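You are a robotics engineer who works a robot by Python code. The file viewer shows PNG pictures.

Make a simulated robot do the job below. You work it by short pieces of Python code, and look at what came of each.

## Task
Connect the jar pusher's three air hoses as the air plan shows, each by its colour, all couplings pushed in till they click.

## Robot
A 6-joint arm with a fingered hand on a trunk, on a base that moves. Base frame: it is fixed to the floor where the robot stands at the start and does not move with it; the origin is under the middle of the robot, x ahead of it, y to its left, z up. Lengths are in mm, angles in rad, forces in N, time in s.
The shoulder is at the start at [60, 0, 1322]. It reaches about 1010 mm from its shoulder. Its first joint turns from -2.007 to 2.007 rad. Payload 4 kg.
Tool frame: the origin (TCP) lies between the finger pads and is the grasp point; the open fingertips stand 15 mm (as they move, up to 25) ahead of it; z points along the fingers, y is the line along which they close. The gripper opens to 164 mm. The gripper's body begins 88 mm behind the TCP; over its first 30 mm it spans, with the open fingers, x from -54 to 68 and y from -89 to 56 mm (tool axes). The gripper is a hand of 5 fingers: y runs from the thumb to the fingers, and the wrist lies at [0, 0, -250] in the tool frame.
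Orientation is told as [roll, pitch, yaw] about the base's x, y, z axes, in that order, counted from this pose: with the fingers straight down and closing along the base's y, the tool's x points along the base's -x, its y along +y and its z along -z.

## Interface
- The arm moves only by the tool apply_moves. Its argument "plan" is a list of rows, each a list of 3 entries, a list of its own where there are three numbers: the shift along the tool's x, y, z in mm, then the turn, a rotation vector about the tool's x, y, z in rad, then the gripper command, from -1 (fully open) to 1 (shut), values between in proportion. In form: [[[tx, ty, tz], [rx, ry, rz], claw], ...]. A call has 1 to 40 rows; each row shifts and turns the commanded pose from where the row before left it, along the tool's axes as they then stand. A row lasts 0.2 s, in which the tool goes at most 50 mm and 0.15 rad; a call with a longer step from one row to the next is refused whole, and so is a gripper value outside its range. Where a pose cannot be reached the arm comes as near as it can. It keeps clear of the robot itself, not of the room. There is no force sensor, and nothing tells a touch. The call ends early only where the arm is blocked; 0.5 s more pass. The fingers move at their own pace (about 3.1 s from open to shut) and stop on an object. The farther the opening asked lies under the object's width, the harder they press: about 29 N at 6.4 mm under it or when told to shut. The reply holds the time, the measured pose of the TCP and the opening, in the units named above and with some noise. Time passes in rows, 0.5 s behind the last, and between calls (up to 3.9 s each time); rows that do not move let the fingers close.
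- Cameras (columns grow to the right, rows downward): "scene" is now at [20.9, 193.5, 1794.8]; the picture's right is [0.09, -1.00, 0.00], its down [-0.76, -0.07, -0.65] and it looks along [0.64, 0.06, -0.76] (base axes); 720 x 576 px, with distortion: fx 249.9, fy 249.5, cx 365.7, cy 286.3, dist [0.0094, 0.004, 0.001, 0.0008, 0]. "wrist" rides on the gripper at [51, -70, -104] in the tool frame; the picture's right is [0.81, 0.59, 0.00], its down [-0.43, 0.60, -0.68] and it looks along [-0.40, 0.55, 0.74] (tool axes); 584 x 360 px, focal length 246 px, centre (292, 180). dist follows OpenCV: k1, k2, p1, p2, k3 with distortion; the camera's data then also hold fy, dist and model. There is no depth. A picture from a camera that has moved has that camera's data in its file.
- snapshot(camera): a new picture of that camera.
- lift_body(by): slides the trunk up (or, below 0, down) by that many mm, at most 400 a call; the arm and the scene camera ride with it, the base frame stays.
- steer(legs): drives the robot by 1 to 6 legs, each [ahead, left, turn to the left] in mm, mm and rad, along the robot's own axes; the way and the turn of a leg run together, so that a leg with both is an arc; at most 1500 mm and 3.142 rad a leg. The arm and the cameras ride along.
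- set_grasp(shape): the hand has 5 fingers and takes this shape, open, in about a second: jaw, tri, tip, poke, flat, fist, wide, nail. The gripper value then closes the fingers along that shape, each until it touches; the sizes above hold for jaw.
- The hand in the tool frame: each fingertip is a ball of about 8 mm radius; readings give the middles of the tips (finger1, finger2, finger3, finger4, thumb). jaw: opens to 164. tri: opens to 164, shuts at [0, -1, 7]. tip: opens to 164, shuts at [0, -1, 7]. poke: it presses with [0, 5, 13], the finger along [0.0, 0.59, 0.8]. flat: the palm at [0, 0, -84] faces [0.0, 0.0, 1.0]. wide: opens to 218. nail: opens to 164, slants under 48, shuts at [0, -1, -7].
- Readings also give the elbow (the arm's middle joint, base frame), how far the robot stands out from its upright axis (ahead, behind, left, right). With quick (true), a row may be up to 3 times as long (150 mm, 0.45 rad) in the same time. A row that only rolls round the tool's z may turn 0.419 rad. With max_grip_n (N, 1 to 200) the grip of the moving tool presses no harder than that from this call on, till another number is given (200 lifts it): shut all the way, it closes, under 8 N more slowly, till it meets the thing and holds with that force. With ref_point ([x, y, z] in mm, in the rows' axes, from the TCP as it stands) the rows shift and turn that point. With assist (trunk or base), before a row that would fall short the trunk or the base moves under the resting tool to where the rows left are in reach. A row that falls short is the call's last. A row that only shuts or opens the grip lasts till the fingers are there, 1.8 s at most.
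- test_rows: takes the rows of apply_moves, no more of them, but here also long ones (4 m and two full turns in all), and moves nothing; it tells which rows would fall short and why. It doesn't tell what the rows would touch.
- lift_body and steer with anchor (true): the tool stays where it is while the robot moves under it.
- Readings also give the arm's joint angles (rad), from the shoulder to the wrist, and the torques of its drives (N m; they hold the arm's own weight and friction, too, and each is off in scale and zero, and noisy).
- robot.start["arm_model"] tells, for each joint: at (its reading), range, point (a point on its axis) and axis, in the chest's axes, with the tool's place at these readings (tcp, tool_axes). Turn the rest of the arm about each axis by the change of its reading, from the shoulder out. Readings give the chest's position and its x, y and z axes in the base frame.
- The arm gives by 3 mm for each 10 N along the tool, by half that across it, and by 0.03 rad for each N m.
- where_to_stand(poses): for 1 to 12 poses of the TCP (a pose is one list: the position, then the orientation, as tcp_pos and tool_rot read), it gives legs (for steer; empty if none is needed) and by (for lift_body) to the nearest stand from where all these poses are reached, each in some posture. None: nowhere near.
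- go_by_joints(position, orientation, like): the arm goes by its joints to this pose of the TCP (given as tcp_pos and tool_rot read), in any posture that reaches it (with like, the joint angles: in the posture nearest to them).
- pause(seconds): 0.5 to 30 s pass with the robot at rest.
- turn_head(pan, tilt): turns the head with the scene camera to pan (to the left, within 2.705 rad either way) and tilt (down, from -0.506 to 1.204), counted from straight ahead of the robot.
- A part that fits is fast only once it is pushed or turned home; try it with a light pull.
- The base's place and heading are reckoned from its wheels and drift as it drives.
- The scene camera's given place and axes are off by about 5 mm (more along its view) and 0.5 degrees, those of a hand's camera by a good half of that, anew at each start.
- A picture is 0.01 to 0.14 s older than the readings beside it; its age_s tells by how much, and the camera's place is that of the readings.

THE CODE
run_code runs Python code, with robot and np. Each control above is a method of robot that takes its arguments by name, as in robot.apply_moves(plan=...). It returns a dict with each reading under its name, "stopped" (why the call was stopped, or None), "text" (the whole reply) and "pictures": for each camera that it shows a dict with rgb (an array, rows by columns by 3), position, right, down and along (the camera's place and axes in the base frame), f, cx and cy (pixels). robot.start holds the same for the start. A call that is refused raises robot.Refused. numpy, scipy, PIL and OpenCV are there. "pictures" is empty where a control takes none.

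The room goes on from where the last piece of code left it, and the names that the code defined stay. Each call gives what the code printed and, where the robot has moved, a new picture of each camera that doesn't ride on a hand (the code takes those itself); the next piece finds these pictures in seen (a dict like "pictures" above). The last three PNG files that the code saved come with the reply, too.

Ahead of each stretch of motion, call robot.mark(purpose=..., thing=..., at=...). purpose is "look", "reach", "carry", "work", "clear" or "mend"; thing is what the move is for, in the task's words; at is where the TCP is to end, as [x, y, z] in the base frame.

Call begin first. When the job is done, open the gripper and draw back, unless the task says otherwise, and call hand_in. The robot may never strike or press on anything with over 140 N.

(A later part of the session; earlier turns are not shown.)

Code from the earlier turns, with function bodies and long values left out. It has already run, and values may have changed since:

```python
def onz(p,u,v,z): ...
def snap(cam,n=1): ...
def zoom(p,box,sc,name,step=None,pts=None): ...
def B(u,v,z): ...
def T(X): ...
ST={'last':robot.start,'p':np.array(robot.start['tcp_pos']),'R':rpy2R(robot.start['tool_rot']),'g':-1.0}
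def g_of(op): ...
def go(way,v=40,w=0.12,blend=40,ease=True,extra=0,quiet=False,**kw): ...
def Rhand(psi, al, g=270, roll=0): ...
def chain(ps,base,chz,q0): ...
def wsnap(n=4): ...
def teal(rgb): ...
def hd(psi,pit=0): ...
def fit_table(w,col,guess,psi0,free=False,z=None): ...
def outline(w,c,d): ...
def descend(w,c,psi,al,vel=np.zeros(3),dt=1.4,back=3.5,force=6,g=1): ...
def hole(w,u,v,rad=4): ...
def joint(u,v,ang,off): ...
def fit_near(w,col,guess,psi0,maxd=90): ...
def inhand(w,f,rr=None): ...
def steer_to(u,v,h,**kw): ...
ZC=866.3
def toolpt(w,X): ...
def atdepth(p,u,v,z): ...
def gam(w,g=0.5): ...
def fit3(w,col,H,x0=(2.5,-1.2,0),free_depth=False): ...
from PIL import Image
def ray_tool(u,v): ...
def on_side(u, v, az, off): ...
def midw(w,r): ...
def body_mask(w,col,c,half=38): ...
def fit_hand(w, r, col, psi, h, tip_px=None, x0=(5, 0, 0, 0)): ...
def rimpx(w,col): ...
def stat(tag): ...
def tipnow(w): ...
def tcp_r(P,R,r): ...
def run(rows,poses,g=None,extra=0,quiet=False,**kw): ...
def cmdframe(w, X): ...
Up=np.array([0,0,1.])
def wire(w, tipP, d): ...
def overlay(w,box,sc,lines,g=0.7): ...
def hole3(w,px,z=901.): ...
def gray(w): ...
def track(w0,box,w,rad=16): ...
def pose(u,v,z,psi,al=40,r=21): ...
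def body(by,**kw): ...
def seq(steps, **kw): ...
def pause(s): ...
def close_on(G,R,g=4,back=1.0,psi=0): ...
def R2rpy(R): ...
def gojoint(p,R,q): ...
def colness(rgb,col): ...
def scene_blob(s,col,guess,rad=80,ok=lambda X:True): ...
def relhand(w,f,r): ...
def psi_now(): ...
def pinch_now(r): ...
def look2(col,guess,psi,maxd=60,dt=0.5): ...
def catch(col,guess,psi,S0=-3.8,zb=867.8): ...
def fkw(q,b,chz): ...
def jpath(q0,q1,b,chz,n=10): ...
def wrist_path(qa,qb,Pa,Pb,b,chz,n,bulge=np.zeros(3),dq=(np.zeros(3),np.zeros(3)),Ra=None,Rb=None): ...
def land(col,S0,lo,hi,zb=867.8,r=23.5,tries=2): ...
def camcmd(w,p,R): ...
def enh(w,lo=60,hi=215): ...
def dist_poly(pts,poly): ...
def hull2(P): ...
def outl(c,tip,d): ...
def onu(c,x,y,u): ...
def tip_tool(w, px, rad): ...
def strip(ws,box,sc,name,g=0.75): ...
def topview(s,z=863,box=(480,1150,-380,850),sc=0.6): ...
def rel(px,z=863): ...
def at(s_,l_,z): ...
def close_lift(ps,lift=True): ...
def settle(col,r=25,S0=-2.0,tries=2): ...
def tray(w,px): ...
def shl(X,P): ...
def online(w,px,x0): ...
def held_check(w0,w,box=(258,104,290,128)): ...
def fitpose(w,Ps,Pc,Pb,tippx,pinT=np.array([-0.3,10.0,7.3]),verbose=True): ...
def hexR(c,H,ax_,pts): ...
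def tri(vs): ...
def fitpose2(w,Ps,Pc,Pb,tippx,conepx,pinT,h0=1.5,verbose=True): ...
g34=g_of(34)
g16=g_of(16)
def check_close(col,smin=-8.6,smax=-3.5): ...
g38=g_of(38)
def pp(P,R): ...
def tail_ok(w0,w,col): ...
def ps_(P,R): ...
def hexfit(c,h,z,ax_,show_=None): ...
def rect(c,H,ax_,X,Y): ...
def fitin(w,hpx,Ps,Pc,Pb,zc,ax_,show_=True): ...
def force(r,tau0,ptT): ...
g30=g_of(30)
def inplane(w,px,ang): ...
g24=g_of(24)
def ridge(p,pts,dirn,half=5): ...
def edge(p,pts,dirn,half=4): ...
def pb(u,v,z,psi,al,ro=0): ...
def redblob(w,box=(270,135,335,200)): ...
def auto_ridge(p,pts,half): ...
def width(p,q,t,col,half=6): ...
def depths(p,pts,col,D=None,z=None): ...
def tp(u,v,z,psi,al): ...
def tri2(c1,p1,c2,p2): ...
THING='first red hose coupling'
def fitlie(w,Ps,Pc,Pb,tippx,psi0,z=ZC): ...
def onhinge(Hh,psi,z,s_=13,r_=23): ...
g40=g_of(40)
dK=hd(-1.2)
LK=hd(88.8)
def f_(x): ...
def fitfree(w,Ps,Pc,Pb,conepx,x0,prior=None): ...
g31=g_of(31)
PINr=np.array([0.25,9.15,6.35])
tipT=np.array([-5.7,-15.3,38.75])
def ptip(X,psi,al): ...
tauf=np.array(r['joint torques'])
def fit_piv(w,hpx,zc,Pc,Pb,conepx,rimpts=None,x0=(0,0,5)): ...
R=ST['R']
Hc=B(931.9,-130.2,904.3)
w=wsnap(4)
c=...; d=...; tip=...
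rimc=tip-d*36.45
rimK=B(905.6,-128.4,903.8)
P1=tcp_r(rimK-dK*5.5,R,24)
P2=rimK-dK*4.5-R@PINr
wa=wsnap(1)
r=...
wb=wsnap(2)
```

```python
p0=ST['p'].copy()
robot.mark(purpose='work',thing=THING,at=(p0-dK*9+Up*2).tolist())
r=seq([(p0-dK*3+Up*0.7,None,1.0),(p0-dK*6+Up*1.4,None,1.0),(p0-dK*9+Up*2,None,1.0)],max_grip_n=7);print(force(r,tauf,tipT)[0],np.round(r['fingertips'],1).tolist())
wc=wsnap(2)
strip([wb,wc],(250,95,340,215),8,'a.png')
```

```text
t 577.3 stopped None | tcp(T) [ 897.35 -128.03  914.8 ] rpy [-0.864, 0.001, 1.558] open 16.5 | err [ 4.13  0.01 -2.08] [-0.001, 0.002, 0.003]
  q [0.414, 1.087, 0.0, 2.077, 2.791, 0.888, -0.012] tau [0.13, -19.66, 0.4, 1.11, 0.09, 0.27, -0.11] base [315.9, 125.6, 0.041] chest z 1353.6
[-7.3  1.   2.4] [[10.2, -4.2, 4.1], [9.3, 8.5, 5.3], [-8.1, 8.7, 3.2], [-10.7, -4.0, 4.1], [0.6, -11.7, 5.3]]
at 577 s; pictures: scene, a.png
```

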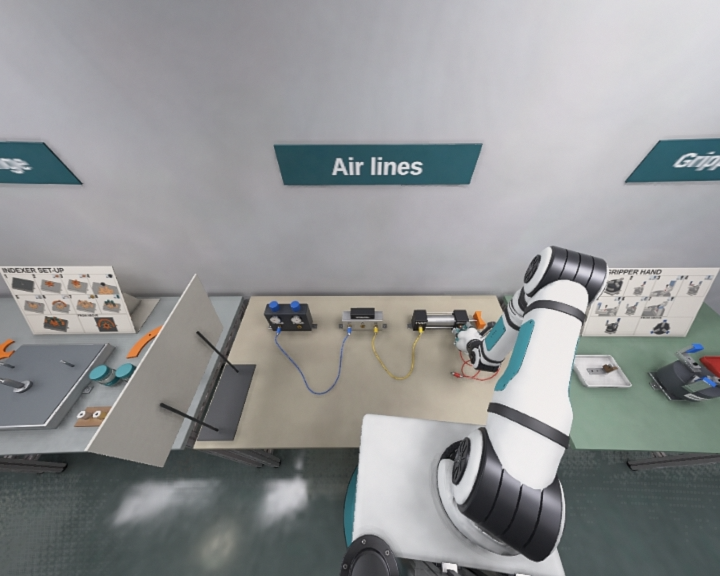

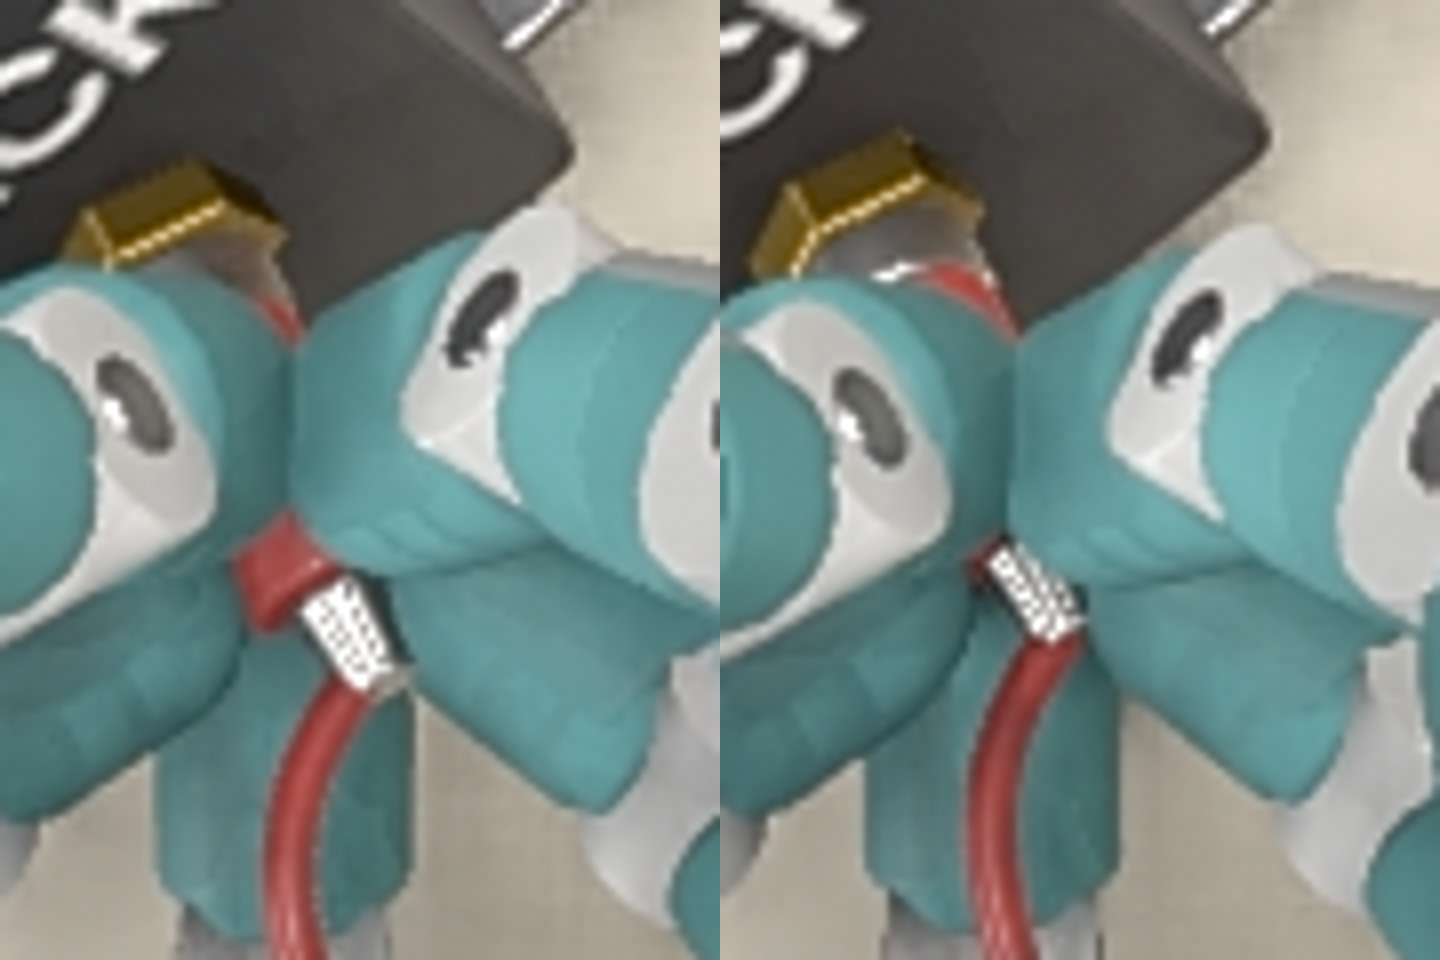

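```python
s=snap('scene',6);S_=s
zoom(gam(s,1.0),(420,330,530,400),12,'a.png',step=10)
print(ST['last']['text'])
```

```text
time_s: 577.3
tcp_pos: [906.4, -7.9, 914.8]
tool_rot: [-0.864, 0.001, 1.558]
opening: 16.5
shape: jaw
fingertips: [[10.2, -4.2, 4.1], [9.3, 8.5, 5.3], [-8.1, 8.7, 3.2], [-10.7, -4.0, 4.1], [0.6, -11.7, 5.3]]
joint angles: [0.414, 1.087, 0.0, 2.077, 2.791, 0.888, -0.012]
joint torques: [0.13, -19.66, 0.4, 1.11, 0.09, 0.27, -0.11]
elbow: [682.0, 4.9, 1485.4]
joints allow a turn about the tool's z of: [2.967, -2.967]
trunk travel left (down, up): [-882.0, 108.0]
robot x, y, heading: [315.9, 125.6, 0.041]
stands out: [604.0, 348.0, 314.0, 316.0]
chest position: [319.5, 123.2, 1353.6]
chest axes: [[0.9991, 0.0412, -0.0025], [-0.0412, 0.9992, 0.0], [0.0025, 0.0001, 1.0]]
head pan, tilt: [0.091, 0.866]
at 577 s; pictures: a.png
```

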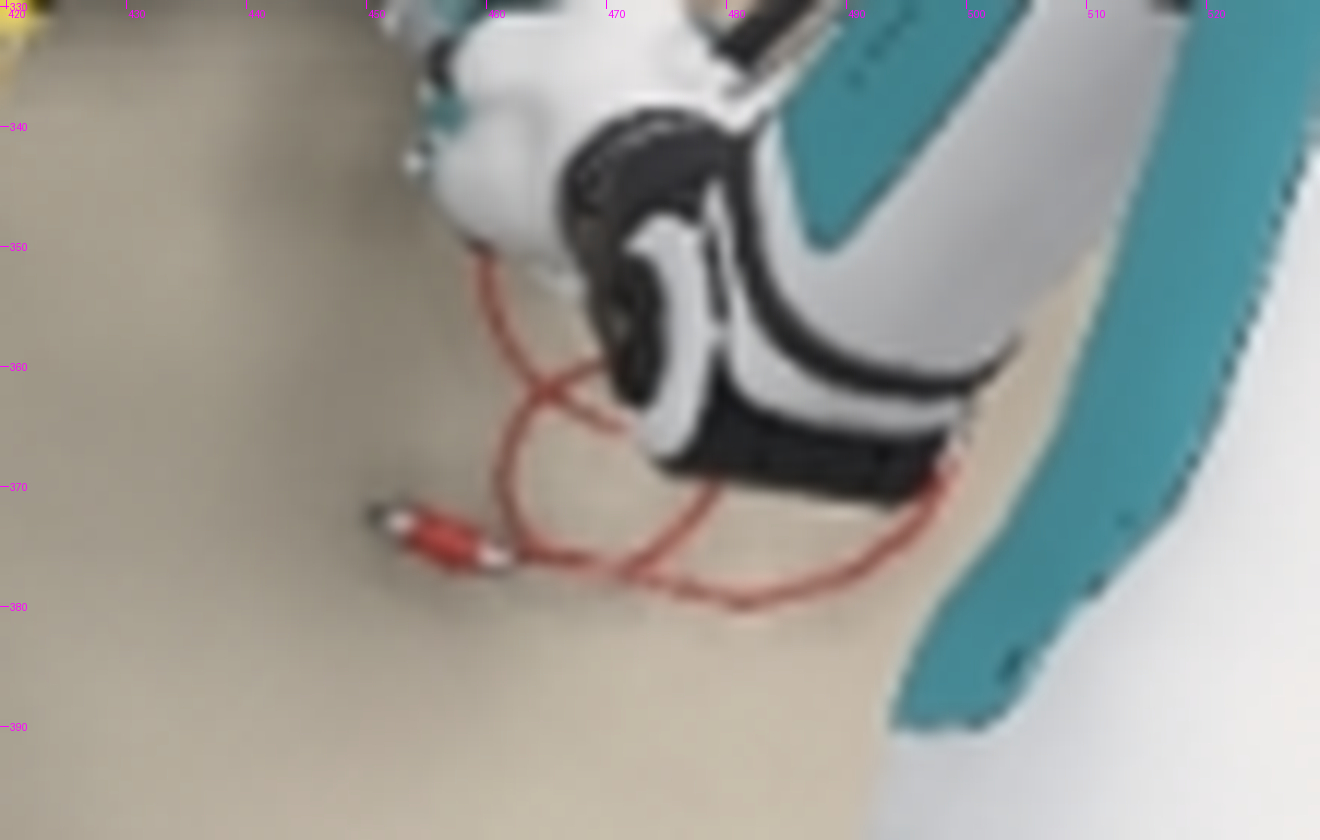

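```python
C2=onz(s,456.5,374.3,ZC);e1=onz(s,450.5,372.3,ZC);e2=onz(s,461.5,375.8,ZC);dd=T(e1-e2);print(T(C2),np.degrees(np.arctan2(dd[1],dd[0])))
THING='second red hose coupling'
b=ST['last']['robot x, y, heading'];cz=ST['last']['chest position'][2];q0=ST['last']['joint angles']
ps=72;rim=C2-hd(ps)*10.65;R2=Rhand(ps,40)
Ph=tcp_r(at(-6,0,915),R2,21)
W1=ST['p']+dK*3+Up*45
for x in chain([(ST['p'],ST['R']),(W1,ST['R']),(tcp_r(B(810,-105,965),Rhand(35,42),21),Rhand(35,42)),(Ph,R2),(Ph-Up*45,R2)],b,cz,q0): print(x)
```

```text
[737.81 -81.29 866.3 ] 70.9718829544332
([0.41, 0.95, 0.0, 2.15, 2.77, 0.83, 0.02], 'minlim', 0.08, 'jump', 0.01, 'err', 0, 'elbow', [660.0, -74.0, 1526.0], 'wrist', [708.0, -100.0, 1124.0])
([0.66, 0.85, 0.0, 2.12, 1.58, 0.71, 0.26], 'minlim', 0.19, 'jump', 0.11, 'err', 0, 'elbow', [600.0, -122.0, 1559.0], 'wrist', [679.0, -196.0, 1167.0])
([0.73, 1.0, 0.0, 1.94, 0.89, 0.81, 0.24], 'minlim', 0.46, 'jump', 0.07, 'err', 0, 'elbow', [605.0, -156.0, 1512.0], 'wrist', [686.0, -242.0, 1123.0])
([0.73, 1.12, 0.0, 1.86, 0.92, 0.78, 0.19], 'minlim', 0.61, 'jump', 0.01, 'err', 0, 'elbow', [617.0, -168.0, 1471.0], 'wrist', [686.0, -242.0, 1078.0])
at 577 s; pictures: none, as the robot has not moved
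```

```python
p0=ST['p'].copy()
robot.mark(purpose='clear',thing='first red hose coupling',at=(p0+dK*3+LK*3+Up*36).tolist())
r=seq([(p0+dK*3,None,g_of(24)),(p0+dK*5+Up*2,None,g38),(p0+dK*6+Up*5,None,g38),(p0+dK*6+LK*1.5+Up*10,None,g38),(p0+dK*6+LK*3+Up*18,None,g38),(p0+dK*5+LK*3+Up*28,None,g38),(p0+dK*3+LK*3+Up*36,None,g38)],max_grip_n=7);print(force(r,tauf,tipT)[0])
w=wsnap(2);zoom(gam(w,0.8),(150,60,500,360),3,'a.png')
```

```text
t 579.1 stopped None | tcp(T) [ 893.94 -121.82  948.9 ] rpy [-0.857, 0.001, 1.557] open 38.4 | err [-2.34  3.28 -3.98] [-0.001, 0.009, 0.002]
  q [0.4, 0.979, 0.0, 2.149, 2.793, 0.845, 0.005] tau [-0.21, -19.89, 0.45, -3.37, 0.0, 0.99, -0.07] base [315.7, 125.6, 0.041] chest z 1353.8
[ 3.2 -0.5 -3.2]
at 579 s; pictures: scene, a.png
```

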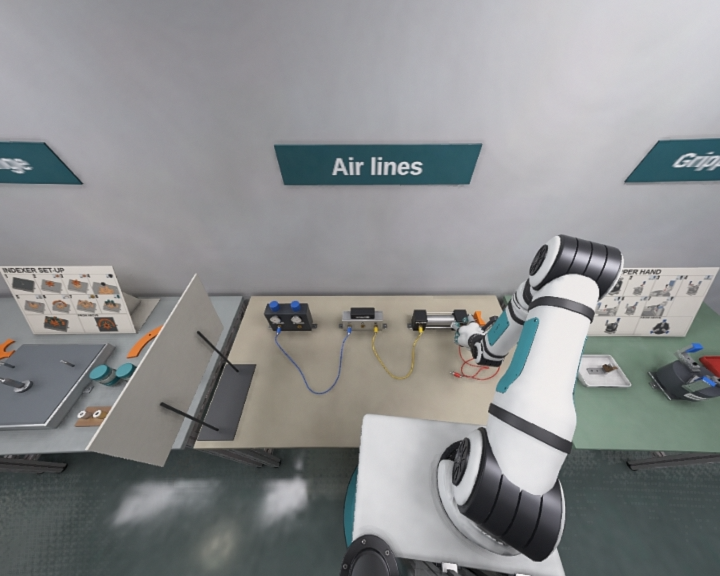

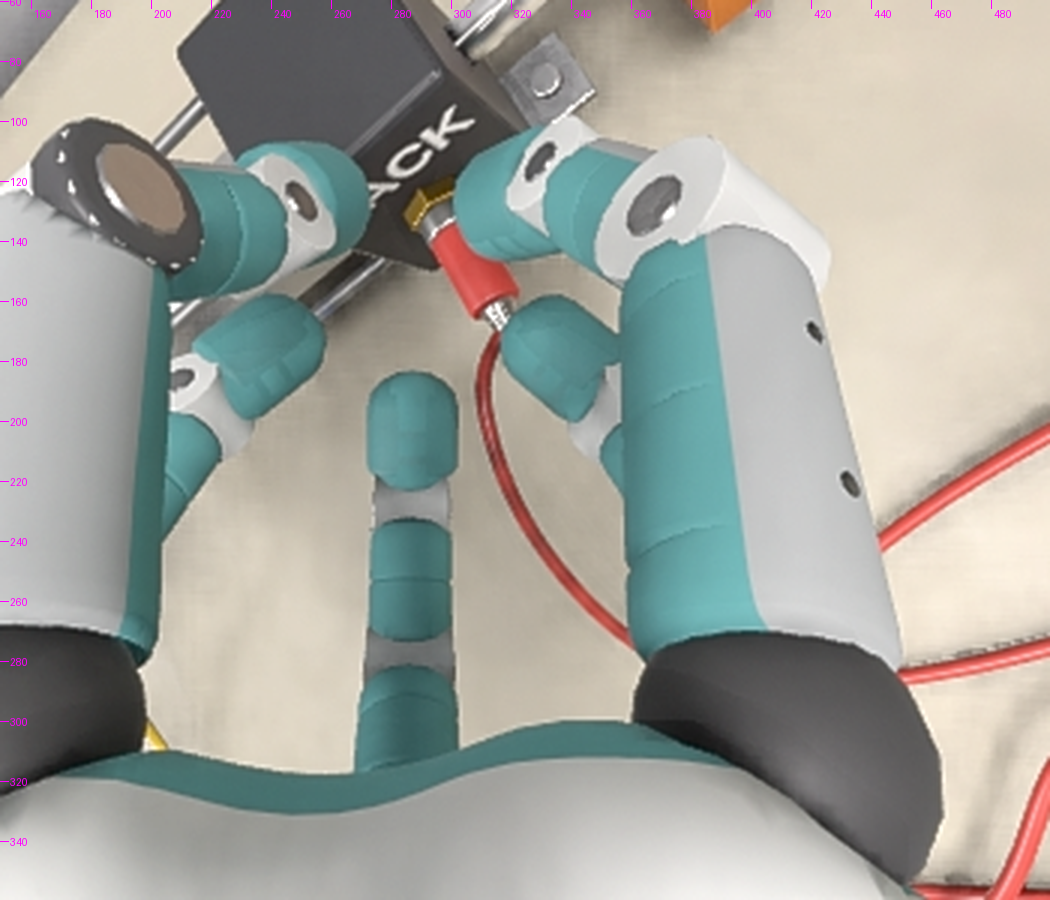

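```python
ps=71;R=Rhand(ps,40);Ph=tcp_r(at(-6,0,905),R,27)
robot.mark(purpose='reach',thing=THING,at=Ph.tolist())
r=go([(tcp_r(B(800,-103,950),Rhand(40,42),27),Rhand(40,42),g38),(Ph,R,g38)],v=35,w=0.13,blend=50,extra=1)
w=wsnap(4);Wh=w;zoom(gam(w,0.8),(0,0,584,360),2,'a.png');zoom(gam(w,0.8),(250,110,390,250),7,'b.png')
f=fit_near(w,'r',C2,ps);print(T(f[0]),f[1:],relhand(w,f,27))
```

```text
t 582.1 stopped None | tcp(T) [735.57 -84.69 923.7 ] rpy [-0.698, -0.005, 2.942] open 38.4 | err [-0.98  0.84 -0.7 ] [0.001, 0.005, -0.001]
  q [0.724, 1.014, 0.0, 1.958, 0.925, 0.791, 0.218] tau [-0.79, -21.23, 0.53, -2.74, 0.13, 0.84, -0.05] base [315.7, 125.6, 0.041] chest z 1353.9
[738.46 -73.62 866.3 ] (np.float64(62.51233085823471), np.float64(15.6), array([], dtype=float64)) (-10.674661218720871, 4.260870587135461, 904.2860817355462)
at 582 s; pictures: scene, a.png, b.png
```

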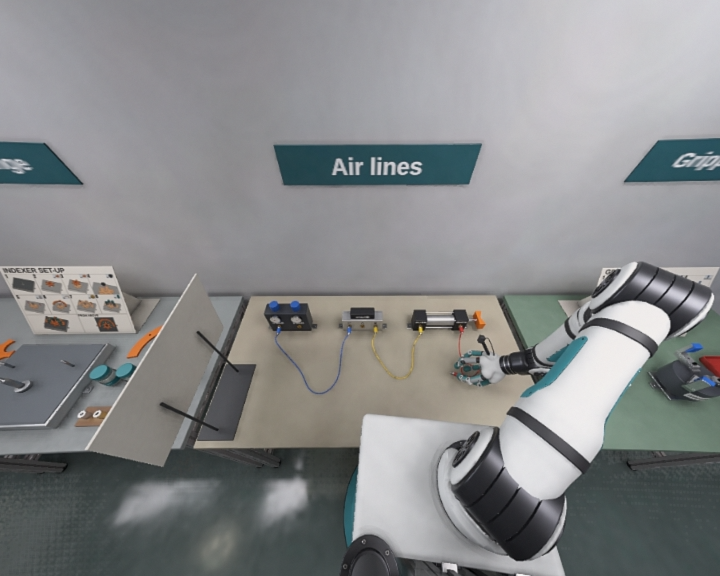

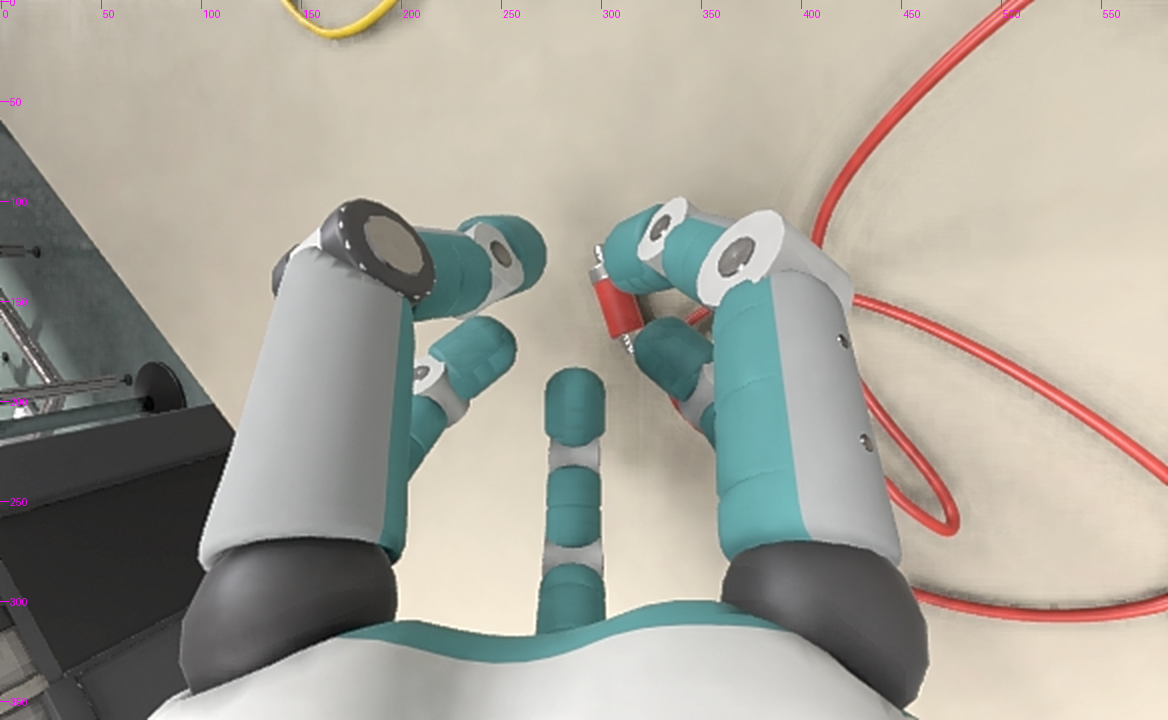

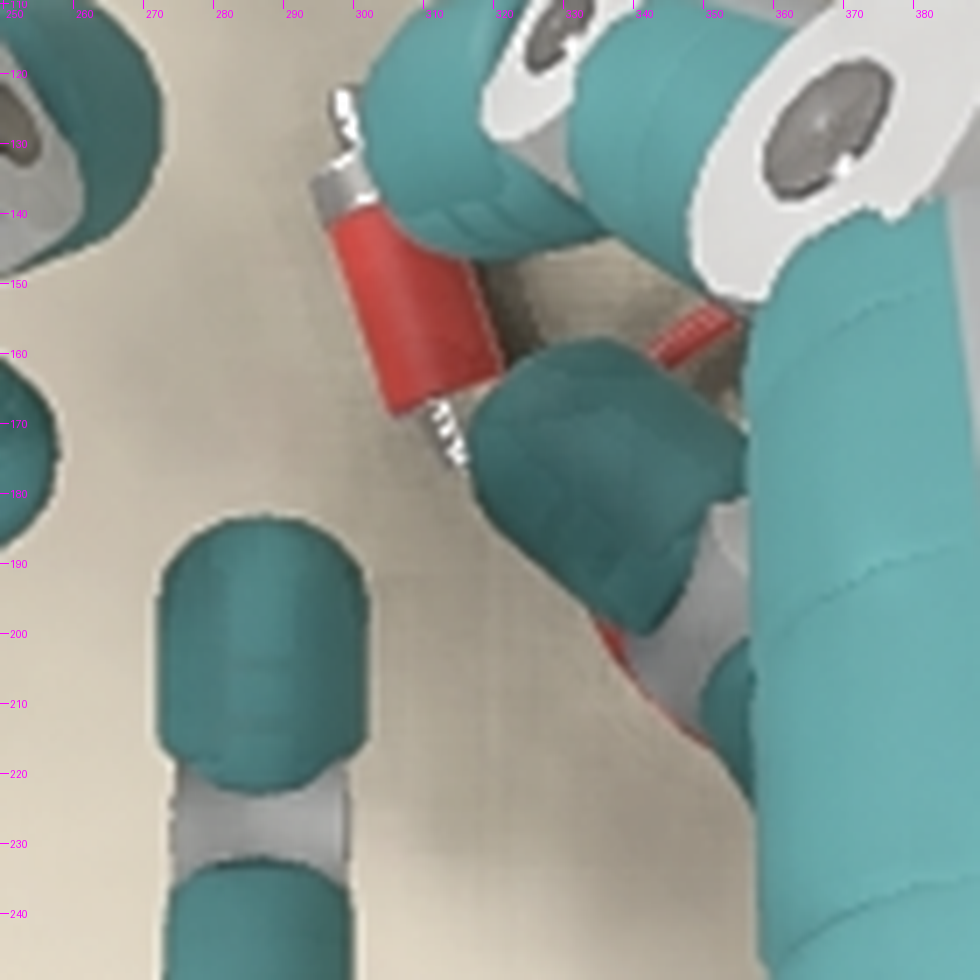

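```python
ps=float(f[1]);rim=cmdframe(w,f[0])-hd(ps)*10.65;rimm=f[0]-hd(ps)*10.65
for px in [(353,155),(344,161),(336,201),(349,215)]:
    for z in (862,867,873):
        X=onz(w,*px,z)-rimm;print(px,z,round(X@hd(ps),1),round(X@hd(ps+90),1))
R=Rhand(ps,40);Ph=tcp_r(at(-6,0,882),R,23)
robot.mark(purpose='reach',thing=THING,at=Ph.tolist())
r=go([(Ph,R,g30)],v=10,w=0.06,extra=1)
w=wsnap(4);Wh2=w;zoom(gam(w,0.8),(250,110,390,250),7,'b.png')
f=fit_table(w,'r',at(10,0,ZC),ps);print(T(f[0]),f[1:],relhand(w,f,23))
```

```text
(353, 155) 862 -1.6 -29.6
(353, 155) 867 -1.6 -30.3
(353, 155) 873 -1.7 -31.3
(344, 161) 862 -3.6 -22.0
(344, 161) 867 -3.6 -23.0
(344, 161) 873 -3.7 -24.2
(336, 201) 862 -30.8 -6.6
(336, 201) 867 -30.0 -8.0
(336, 201) 873 -29.1 -9.7
(349, 215) 862 -43.6 -12.8
(349, 215) 867 -42.5 -14.0
(349, 215) 873 -41.2 -15.5
t 583.8 stopped None | tcp(T) [733.44 -80.98 897.  ] rpy [-0.692, -0.01, 2.8] open 30.0 | err [-1.88  1.29 -2.32] [-0.002, 0.011, 0.005]
  q [0.738, 1.066, 0.0, 1.988, 1.112, 0.728, 0.136] tau [-0.34, -20.85, 0.53, -2.5, 0.1, 0.93, -0.1] base [315.7, 125.6, 0.041] chest z 1353.9
[736.46 -74.58 866.3 ] (np.float64(62.161807671225496), np.float64(17.0), array([], dtype=float64)) (-4.338466020933118, -0.49976857201571345, 880.8302381377399)
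at 584 s; pictures: scene, b.png
```

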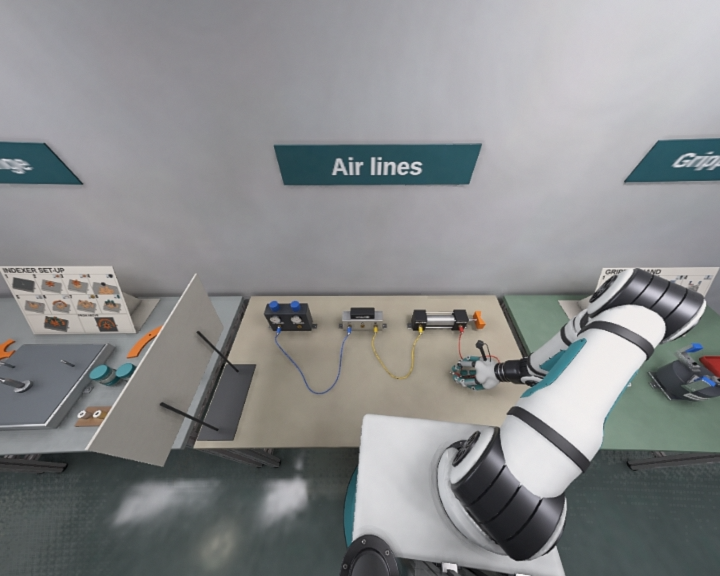

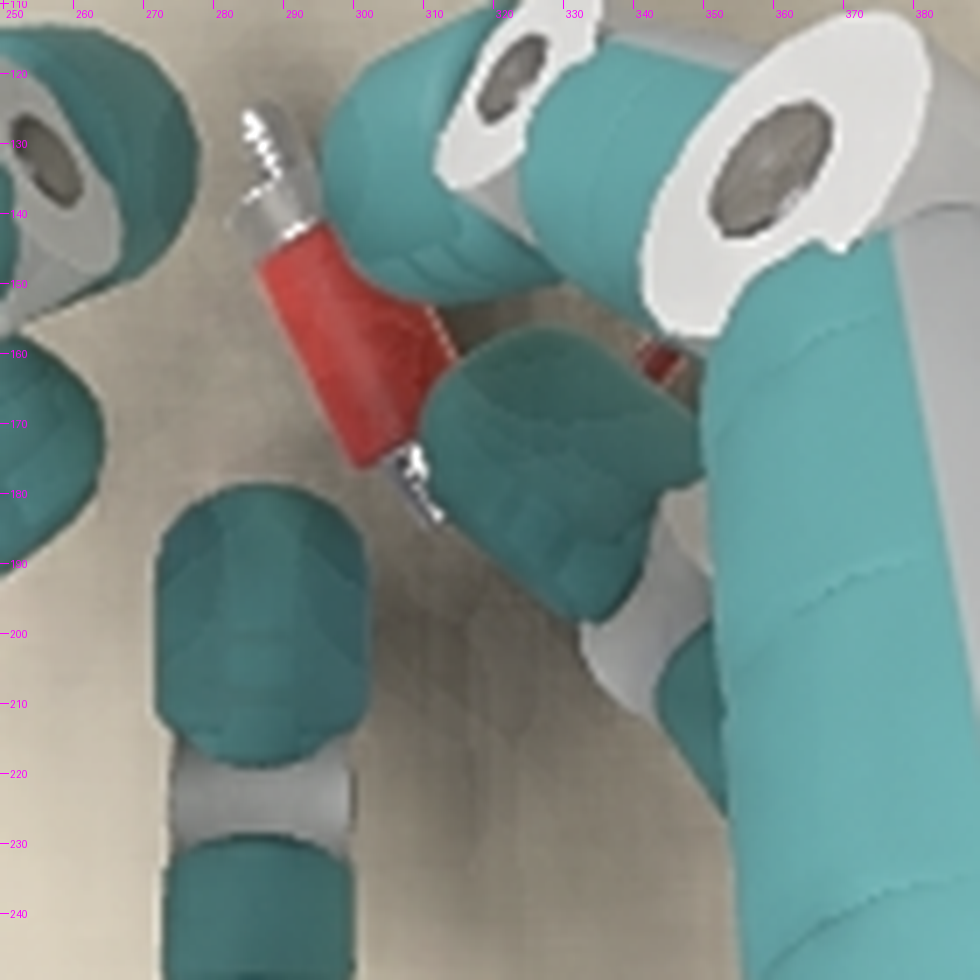

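```python
rim2=f[0]-hd(ps)*10.65
for z in (862,867,873):
    X=onz(w,343.5,161,z)-rim2;print(z,round(X@hd(ps),1),round(X@hd(ps+90),1))
# head-camera view of the loop before the hand came
Cs=onz(S_,456.5,374.3,ZC)-hd(ps)*10.65
for px in [(461.5,368),(461.8,371),(463,374),(464.5,375.6),(468,376.2),(472,377.3),(476,374),(478,378.8)]:
    X=onz(S_,*px,862)-Cs;print(px,round(X@hd(ps),1),round(X@hd(ps+90),1))
zoom(gam(S_,1.0),(448,360,484,384),30,'a.png',step=2)
```

```text
862 -3.1 -22.5
867 -3.3 -23.5
873 -3.4 -24.7
(461.5, 368) -1.2 -36.3
(461.8, 371) -5.1 -24.8
(463, 374) -12.0 -15.0
(464.5, 375.6) -18.6 -11.5
(468, 376.2) -31.0 -15.4
(472, 377.3) -45.6 -18.2
(476, 374) -56.5 -38.4
(478, 378.8) -67.1 -23.0
at 584 s; pictures: a.png
```

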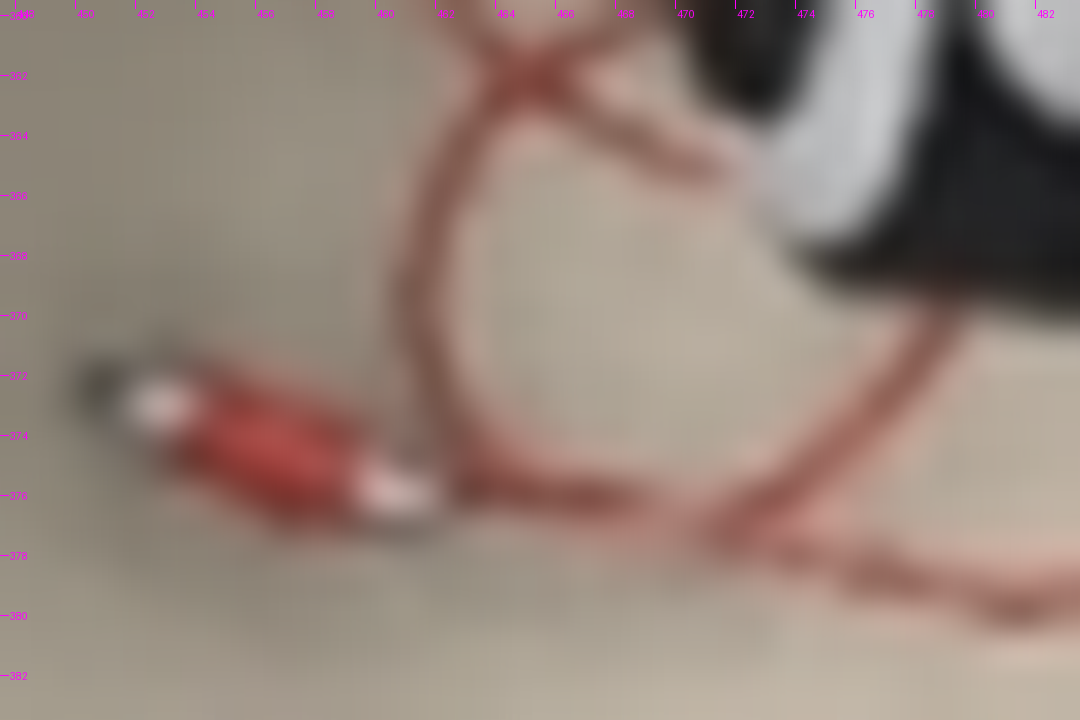

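```python
ps=62.3;R=Rhand(ps,40)
Pa=tcp_r(at(8.3,-0.5,880),R,28);Pb_=tcp_r(at(8.3,-0.5,870.9),R,28)
robot.mark(purpose='reach',thing=THING,at=Pb_.tolist())
r=go([(Pa,R,g40),(Pb_,R,g40)],v=6,blend=4,max_grip_n=7);print(np.round(r['fingertips'],1).tolist())
w=wsnap(2);f=fit_table(w,'r',at(10,0,ZC),ps);print(T(f[0]),f[1:],relhand(w,f,28))
zoom(gam(w,0.8),(250,110,390,250),7,'b.png')
```

```text
t 585.5 stopped None | tcp(T) [741.12 -65.76 888.9 ] rpy [-0.695, -0.002, 2.793] open 41.6 | err [-2.74  1.34 -1.92] [-0.002, 0.003, 0.002]
  q [0.702, 1.087, 0.0, 1.99, 1.189, 0.717, 0.094] tau [-0.02, -20.13, 0.4, -2.49, 0.04, 0.89, -0.01] base [315.7, 125.6, 0.041] chest z 1353.9
[[27.0, -9.6, 6.1], [16.1, 21.9, 5.8], [-15.8, 22.1, 6.0], [-26.0, -9.3, 6.3], [0.4, -28.1, 6.0]]
[736.19 -73.78 866.3 ] (np.float64(61.77207526616495), np.float64(30.3), array([], dtype=float64)) (9.995594875931621, 1.5205204019232155, 869.707905864074)
at 585 s; pictures: scene, b.png
```

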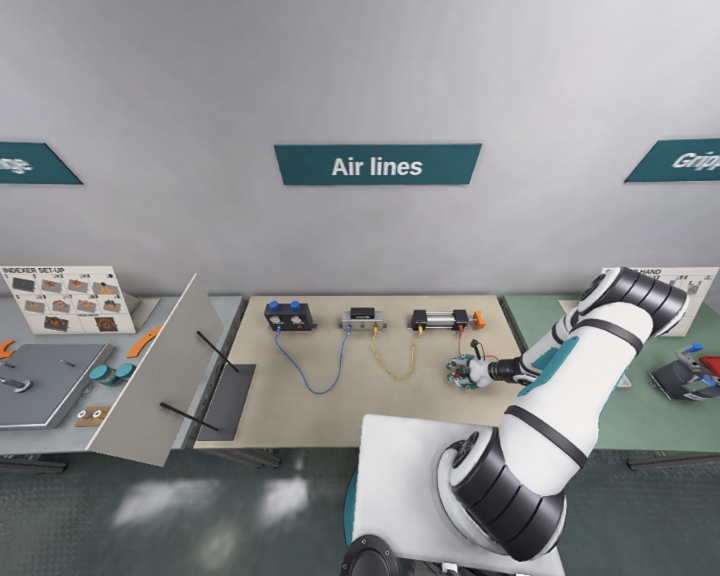

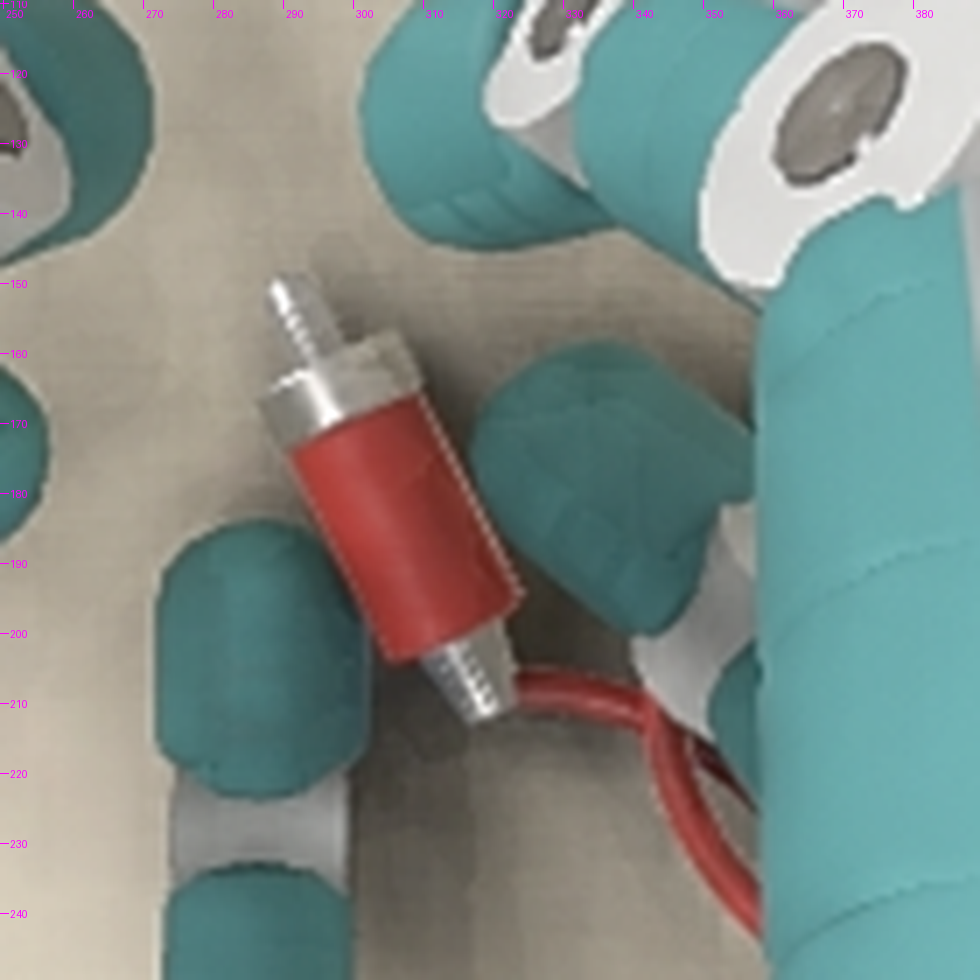

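```python
p0=ST['p'].copy();dv=hd(80)*34
robot.mark(purpose='carry',thing=THING,at=(p0+dv).tolist())
p1=p0-Up*1.8-hd(ps)*1.5+hd(ps+90)*0.7
r=seq([(p0+(p1-p0)*.5,None,g30),(p1,None,g24),(None,None,g24)],max_grip_n=7,quiet=True);print(np.round(r['fingertips'],1).tolist())
wa=wsnap(1)
r=go([(p1+dv*0.3+Up*2,None,g24),(p1+dv*0.8+Up*2,None,g24),(p1+dv+Up*1,None,g24)],v=10,blend=5,max_grip_n=7,quiet=True);print(np.round(r['fingertips'],1).tolist())
wb=wsnap(1)
r=seq([(ST['p']+Up*0.7,None,g34),(ST['p']+Up*1.4,None,g40),(None,None,g40)],max_grip_n=7)
w=wsnap(3)
f=fit_table(w,'r',at(10,0,ZC)+dv,ps);print(T(f[0]),f[1:],relhand(w,f,28))
strip([wa,wb,w],(260,130,370,260),5,'a.png')
```

```text
[[17.4, -4.6, 4.6], [13.0, 13.9, 4.5], [-13.5, 13.8, 5.1], [-17.1, -5.6, 4.6], [0.3, -19.5, 5.2]]
[[17.6, -6.4, 6.7], [12.4, 17.6, 7.4], [-12.5, 16.8, 7.1], [-18.0, -5.5, 6.4], [0.1, -19.7, 7.0]]
t 590.2 stopped None | tcp(T) [745.8  -31.58 889.7 ] rpy [-0.697, -0.005, 2.792] open 39.4 | err [-2.65  3.04 -1.72] [0.001, 0.005, 0.001]
  q [0.632, 1.08, 0.0, 2.044, 1.306, 0.7, 0.031] tau [-0.3, -19.99, 0.34, -2.0, 0.09, 0.93, -0.1] base [315.7, 125.6, 0.041] chest z 1353.9
[742.09 -44.22 866.3 ] (np.float64(60.20428919993849), np.float64(28.6), array([], dtype=float64)) (10.988397954033587, 0.292313585193106, 870.142200087243)
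at 590 s; pictures: scene, a.png
```

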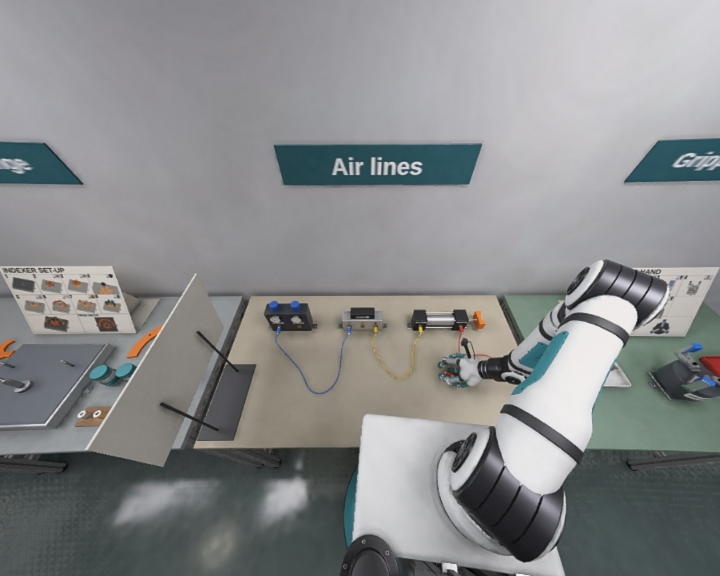

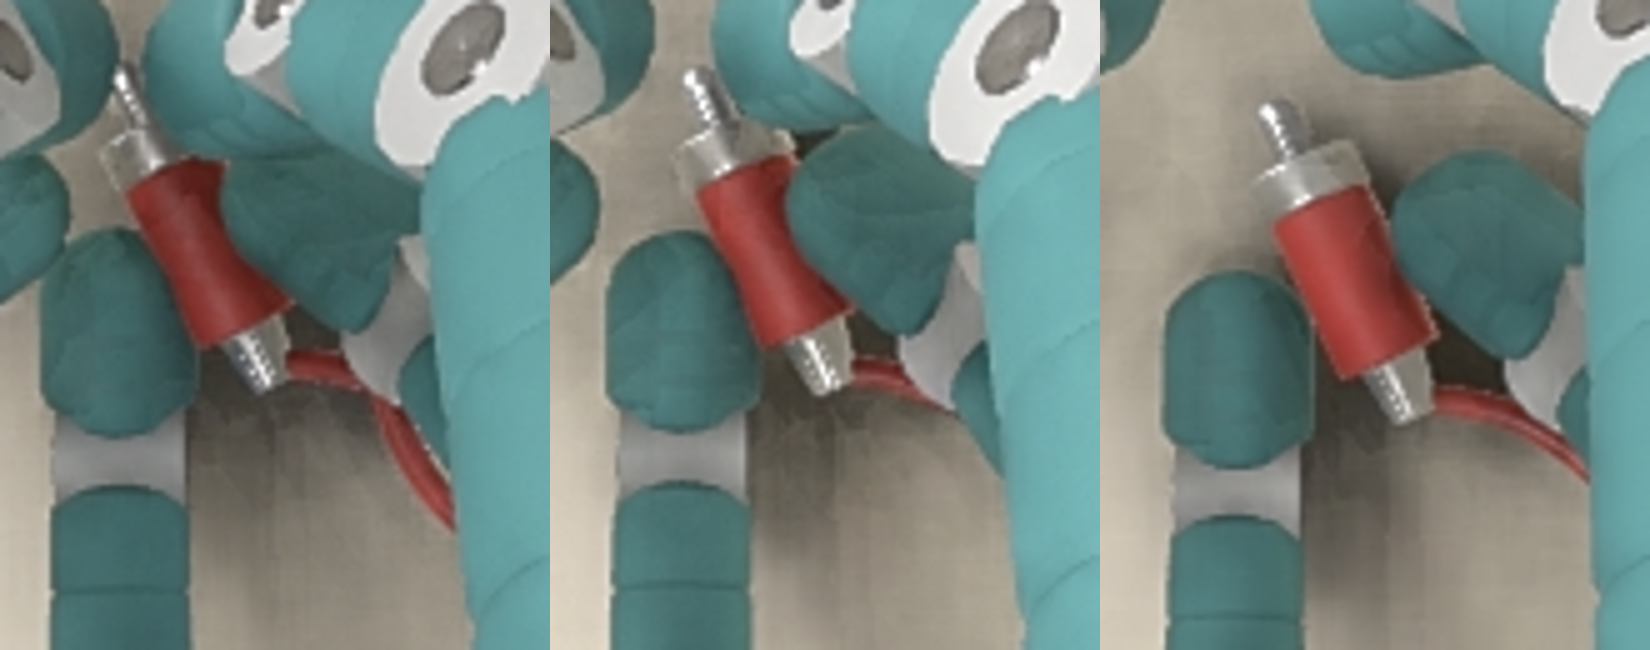

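```python
ps=float(f[1]);rimm=f[0]-hd(ps)*10.65
for px in [(326,210),(335,210.5),(344,213),(352,219),(357,224)]:
    X=onz(w,*px,864.5)-rimm;print(px,round(X@hd(ps),1),round(X@hd(ps+90),1))
# rim in the commanded frame: from the hand-relative measure
pc=pinch_now(28);rim=pc-hd(ps)*10.7+hd(ps+90)*0.3;rim[2]=ZC;print(T(rim),T(pc))
R=Rhand(ps+13,40)
P1=tcp_r(at(-2.0,-0.9,872.5),R,26.5);P2=tcp_r(at(-3.6,-1.2,870.0),R,23.5)
robot.mark(purpose='reach',thing=THING,at=P2.tolist())
r=go([(P1,R,g_of(37)),(P2,R,g31)],v=6,w=0.07,blend=2,extra=1,max_grip_n=7);print(np.round(r['fingertips'],1).tolist())
w=wsnap(3);f=fit_table(w,'r',at(10,0,ZC),ps);print(T(f[0]),f[1:],relhand(w,f,23.5))
zoom(gam(w,0.8),(250,110,380,240),8,'b.png')
```

```text
(326, 210) -7.4 -2.6
(335, 210.5) -9.7 -7.8
(344, 213) -13.1 -12.4
(352, 219) -18.2 -15.4
(357, 224) -22.1 -16.9
[736.9  -55.14 866.3 ] [742.48 -46.   871.5 ]
t 592.1 stopped None | tcp(T) [737.54 -48.83 886.3 ] rpy [-0.695, -0.006, 2.98] open 32.0 | err [-1.53  0.39 -1.28] [-0.002, 0.006, -0.001]
  q [0.649, 1.103, 0.0, 1.948, 1.028, 0.74, 0.127] tau [-0.28, -21.26, 0.25, -2.43, 0.15, 0.95, -0.12] base [315.7, 125.6, 0.041] chest z 1353.9
[[17.7, -5.9, 3.7], [12.8, 17.6, 4.0], [-12.4, 14.9, 6.2], [-19.2, -6.0, 4.0], [0.2, -19.6, 5.4]]
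[741.68 -42.67 866.3 ] (np.float64(59.25539935915897), np.float64(104.5), array([], dtype=float64)) (-5.035530238159231, 2.409134875844473, 868.8546782713612)
at 592 s; pictures: scene, b.png
```

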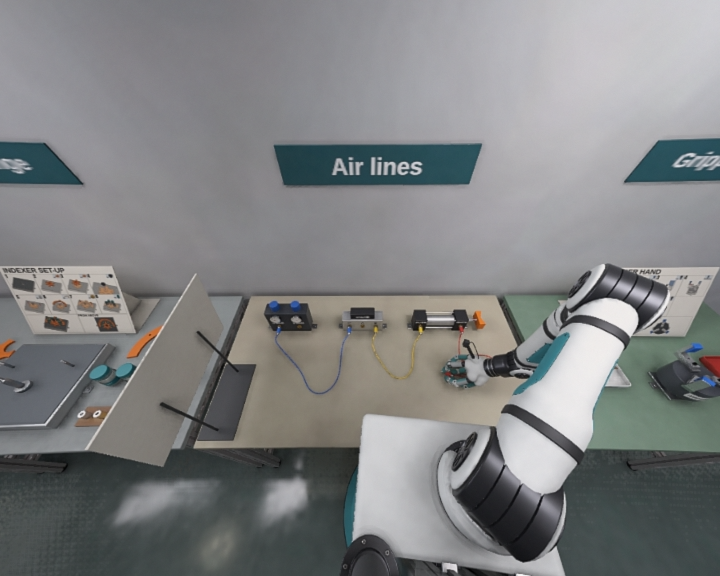

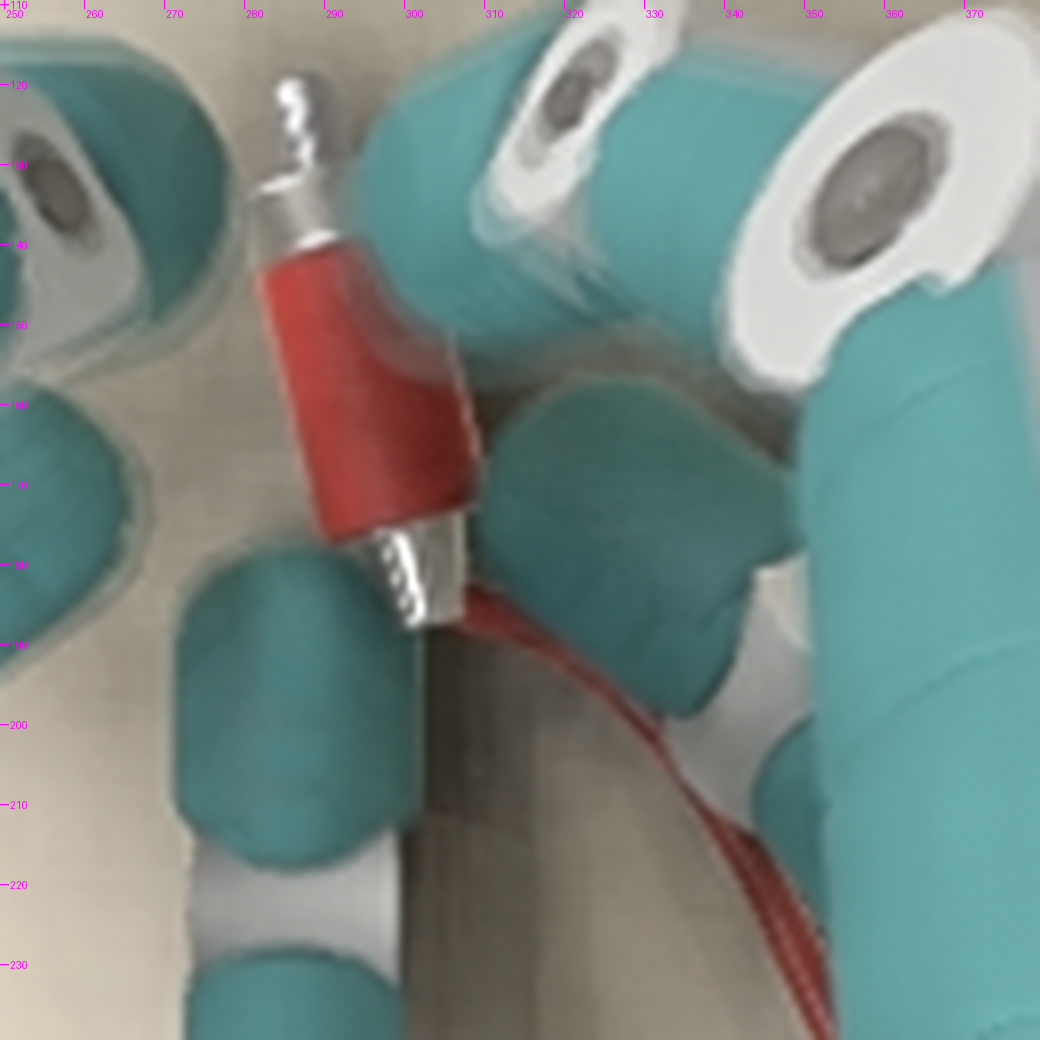

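```python
w=wsnap(3);f=fit_table(w,'r',at(10,0,ZC),ps);print(T(f[0]),f[1:],relhand(w,f,23.5),psi_now())
zoom(gam(w,0.8),(250,110,380,240),8,'b.png')
```

```text
[741.83 -42.53 866.3 ] (np.float64(58.5772519634672), np.float64(23.5), array([], dtype=float64)) (-5.128930328925079, 2.5178259968769, 868.8522100801126) 73.20428919993849
at 592 s; pictures: b.png
```

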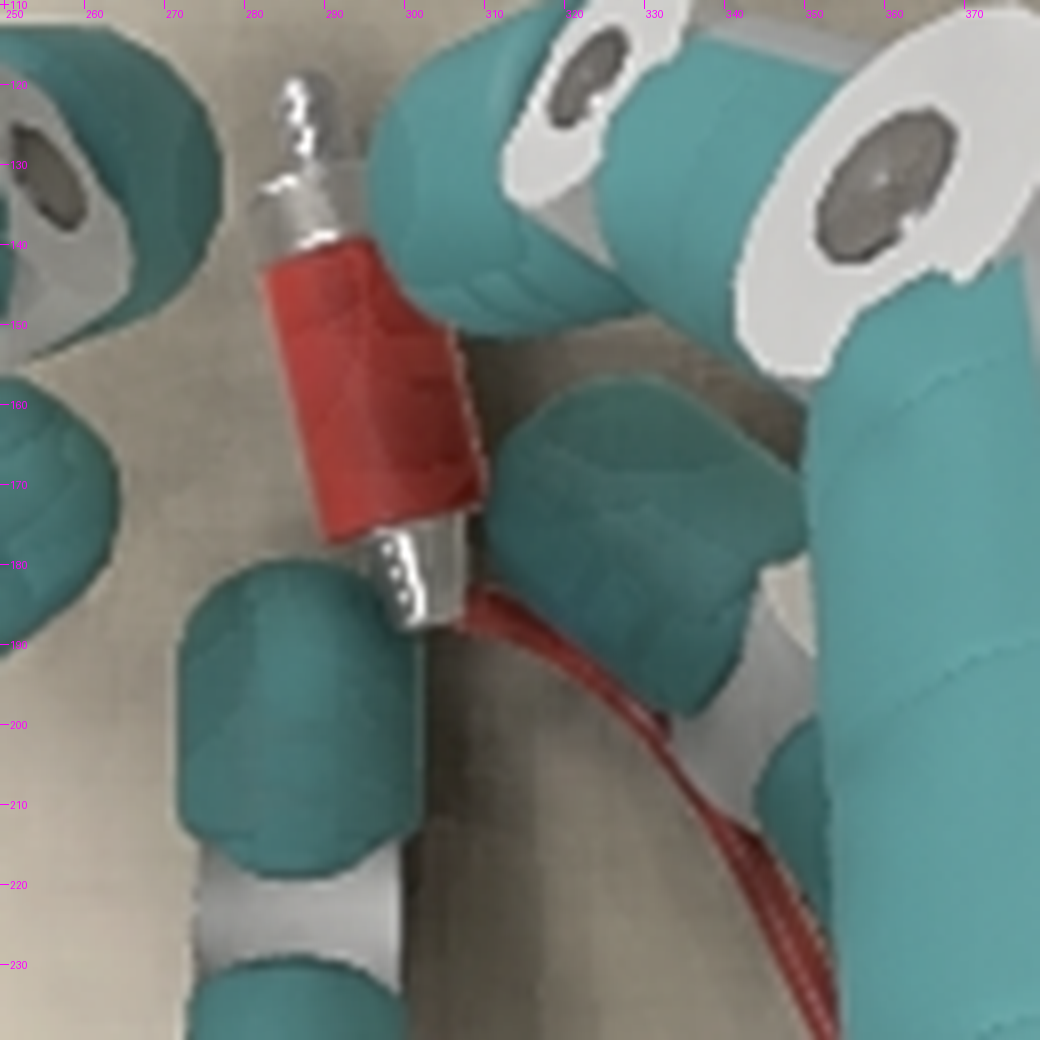

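```python
robot.mark(purpose='reach',thing=THING,at=(ST['p']-Up*3).tolist())
p0=ST['p'].copy();bk=-hd(psi_now());lf=hd(psi_now()+90)*0.4
r=seq([(p0-Up*0.9+bk*0.6+lf*.5,None,g_of(25)),(p0-Up*2.0+bk*1.2+lf,None,g16),(p0-Up*2.9+bk*1.6+lf,None,g16),(p0-Up*3.4+bk*1.6+lf,None,g16),(None,None,g16)],max_grip_n=7)
w=wsnap(1);w1=w;print(np.round(r['fingertips'],1).tolist())
zoom(gam(w,0.8),(245,100,365,230),8,'a.png')
```

```text
t 593.9 stopped None | tcp(T) [735.54 -49.47 884.2 ] rpy [-0.695, -0.006, 2.98] open 23.6 | err [-2.68  1.16  0.02] [-0.002, 0.006, -0.001]
  q [0.654, 1.112, 0.0, 1.943, 1.026, 0.738, 0.124] tau [-0.35, -20.93, 0.12, -2.56, 0.15, 0.96, -0.08] base [315.7, 125.6, 0.041] chest z 1353.9
[[11.1, -3.3, 2.5], [10.0, 10.9, 3.5], [-8.4, 9.2, 3.3], [-10.4, -4.7, 1.9], [-0.3, -14.5, 4.5]]
at 594 s; pictures: scene, a.png
```

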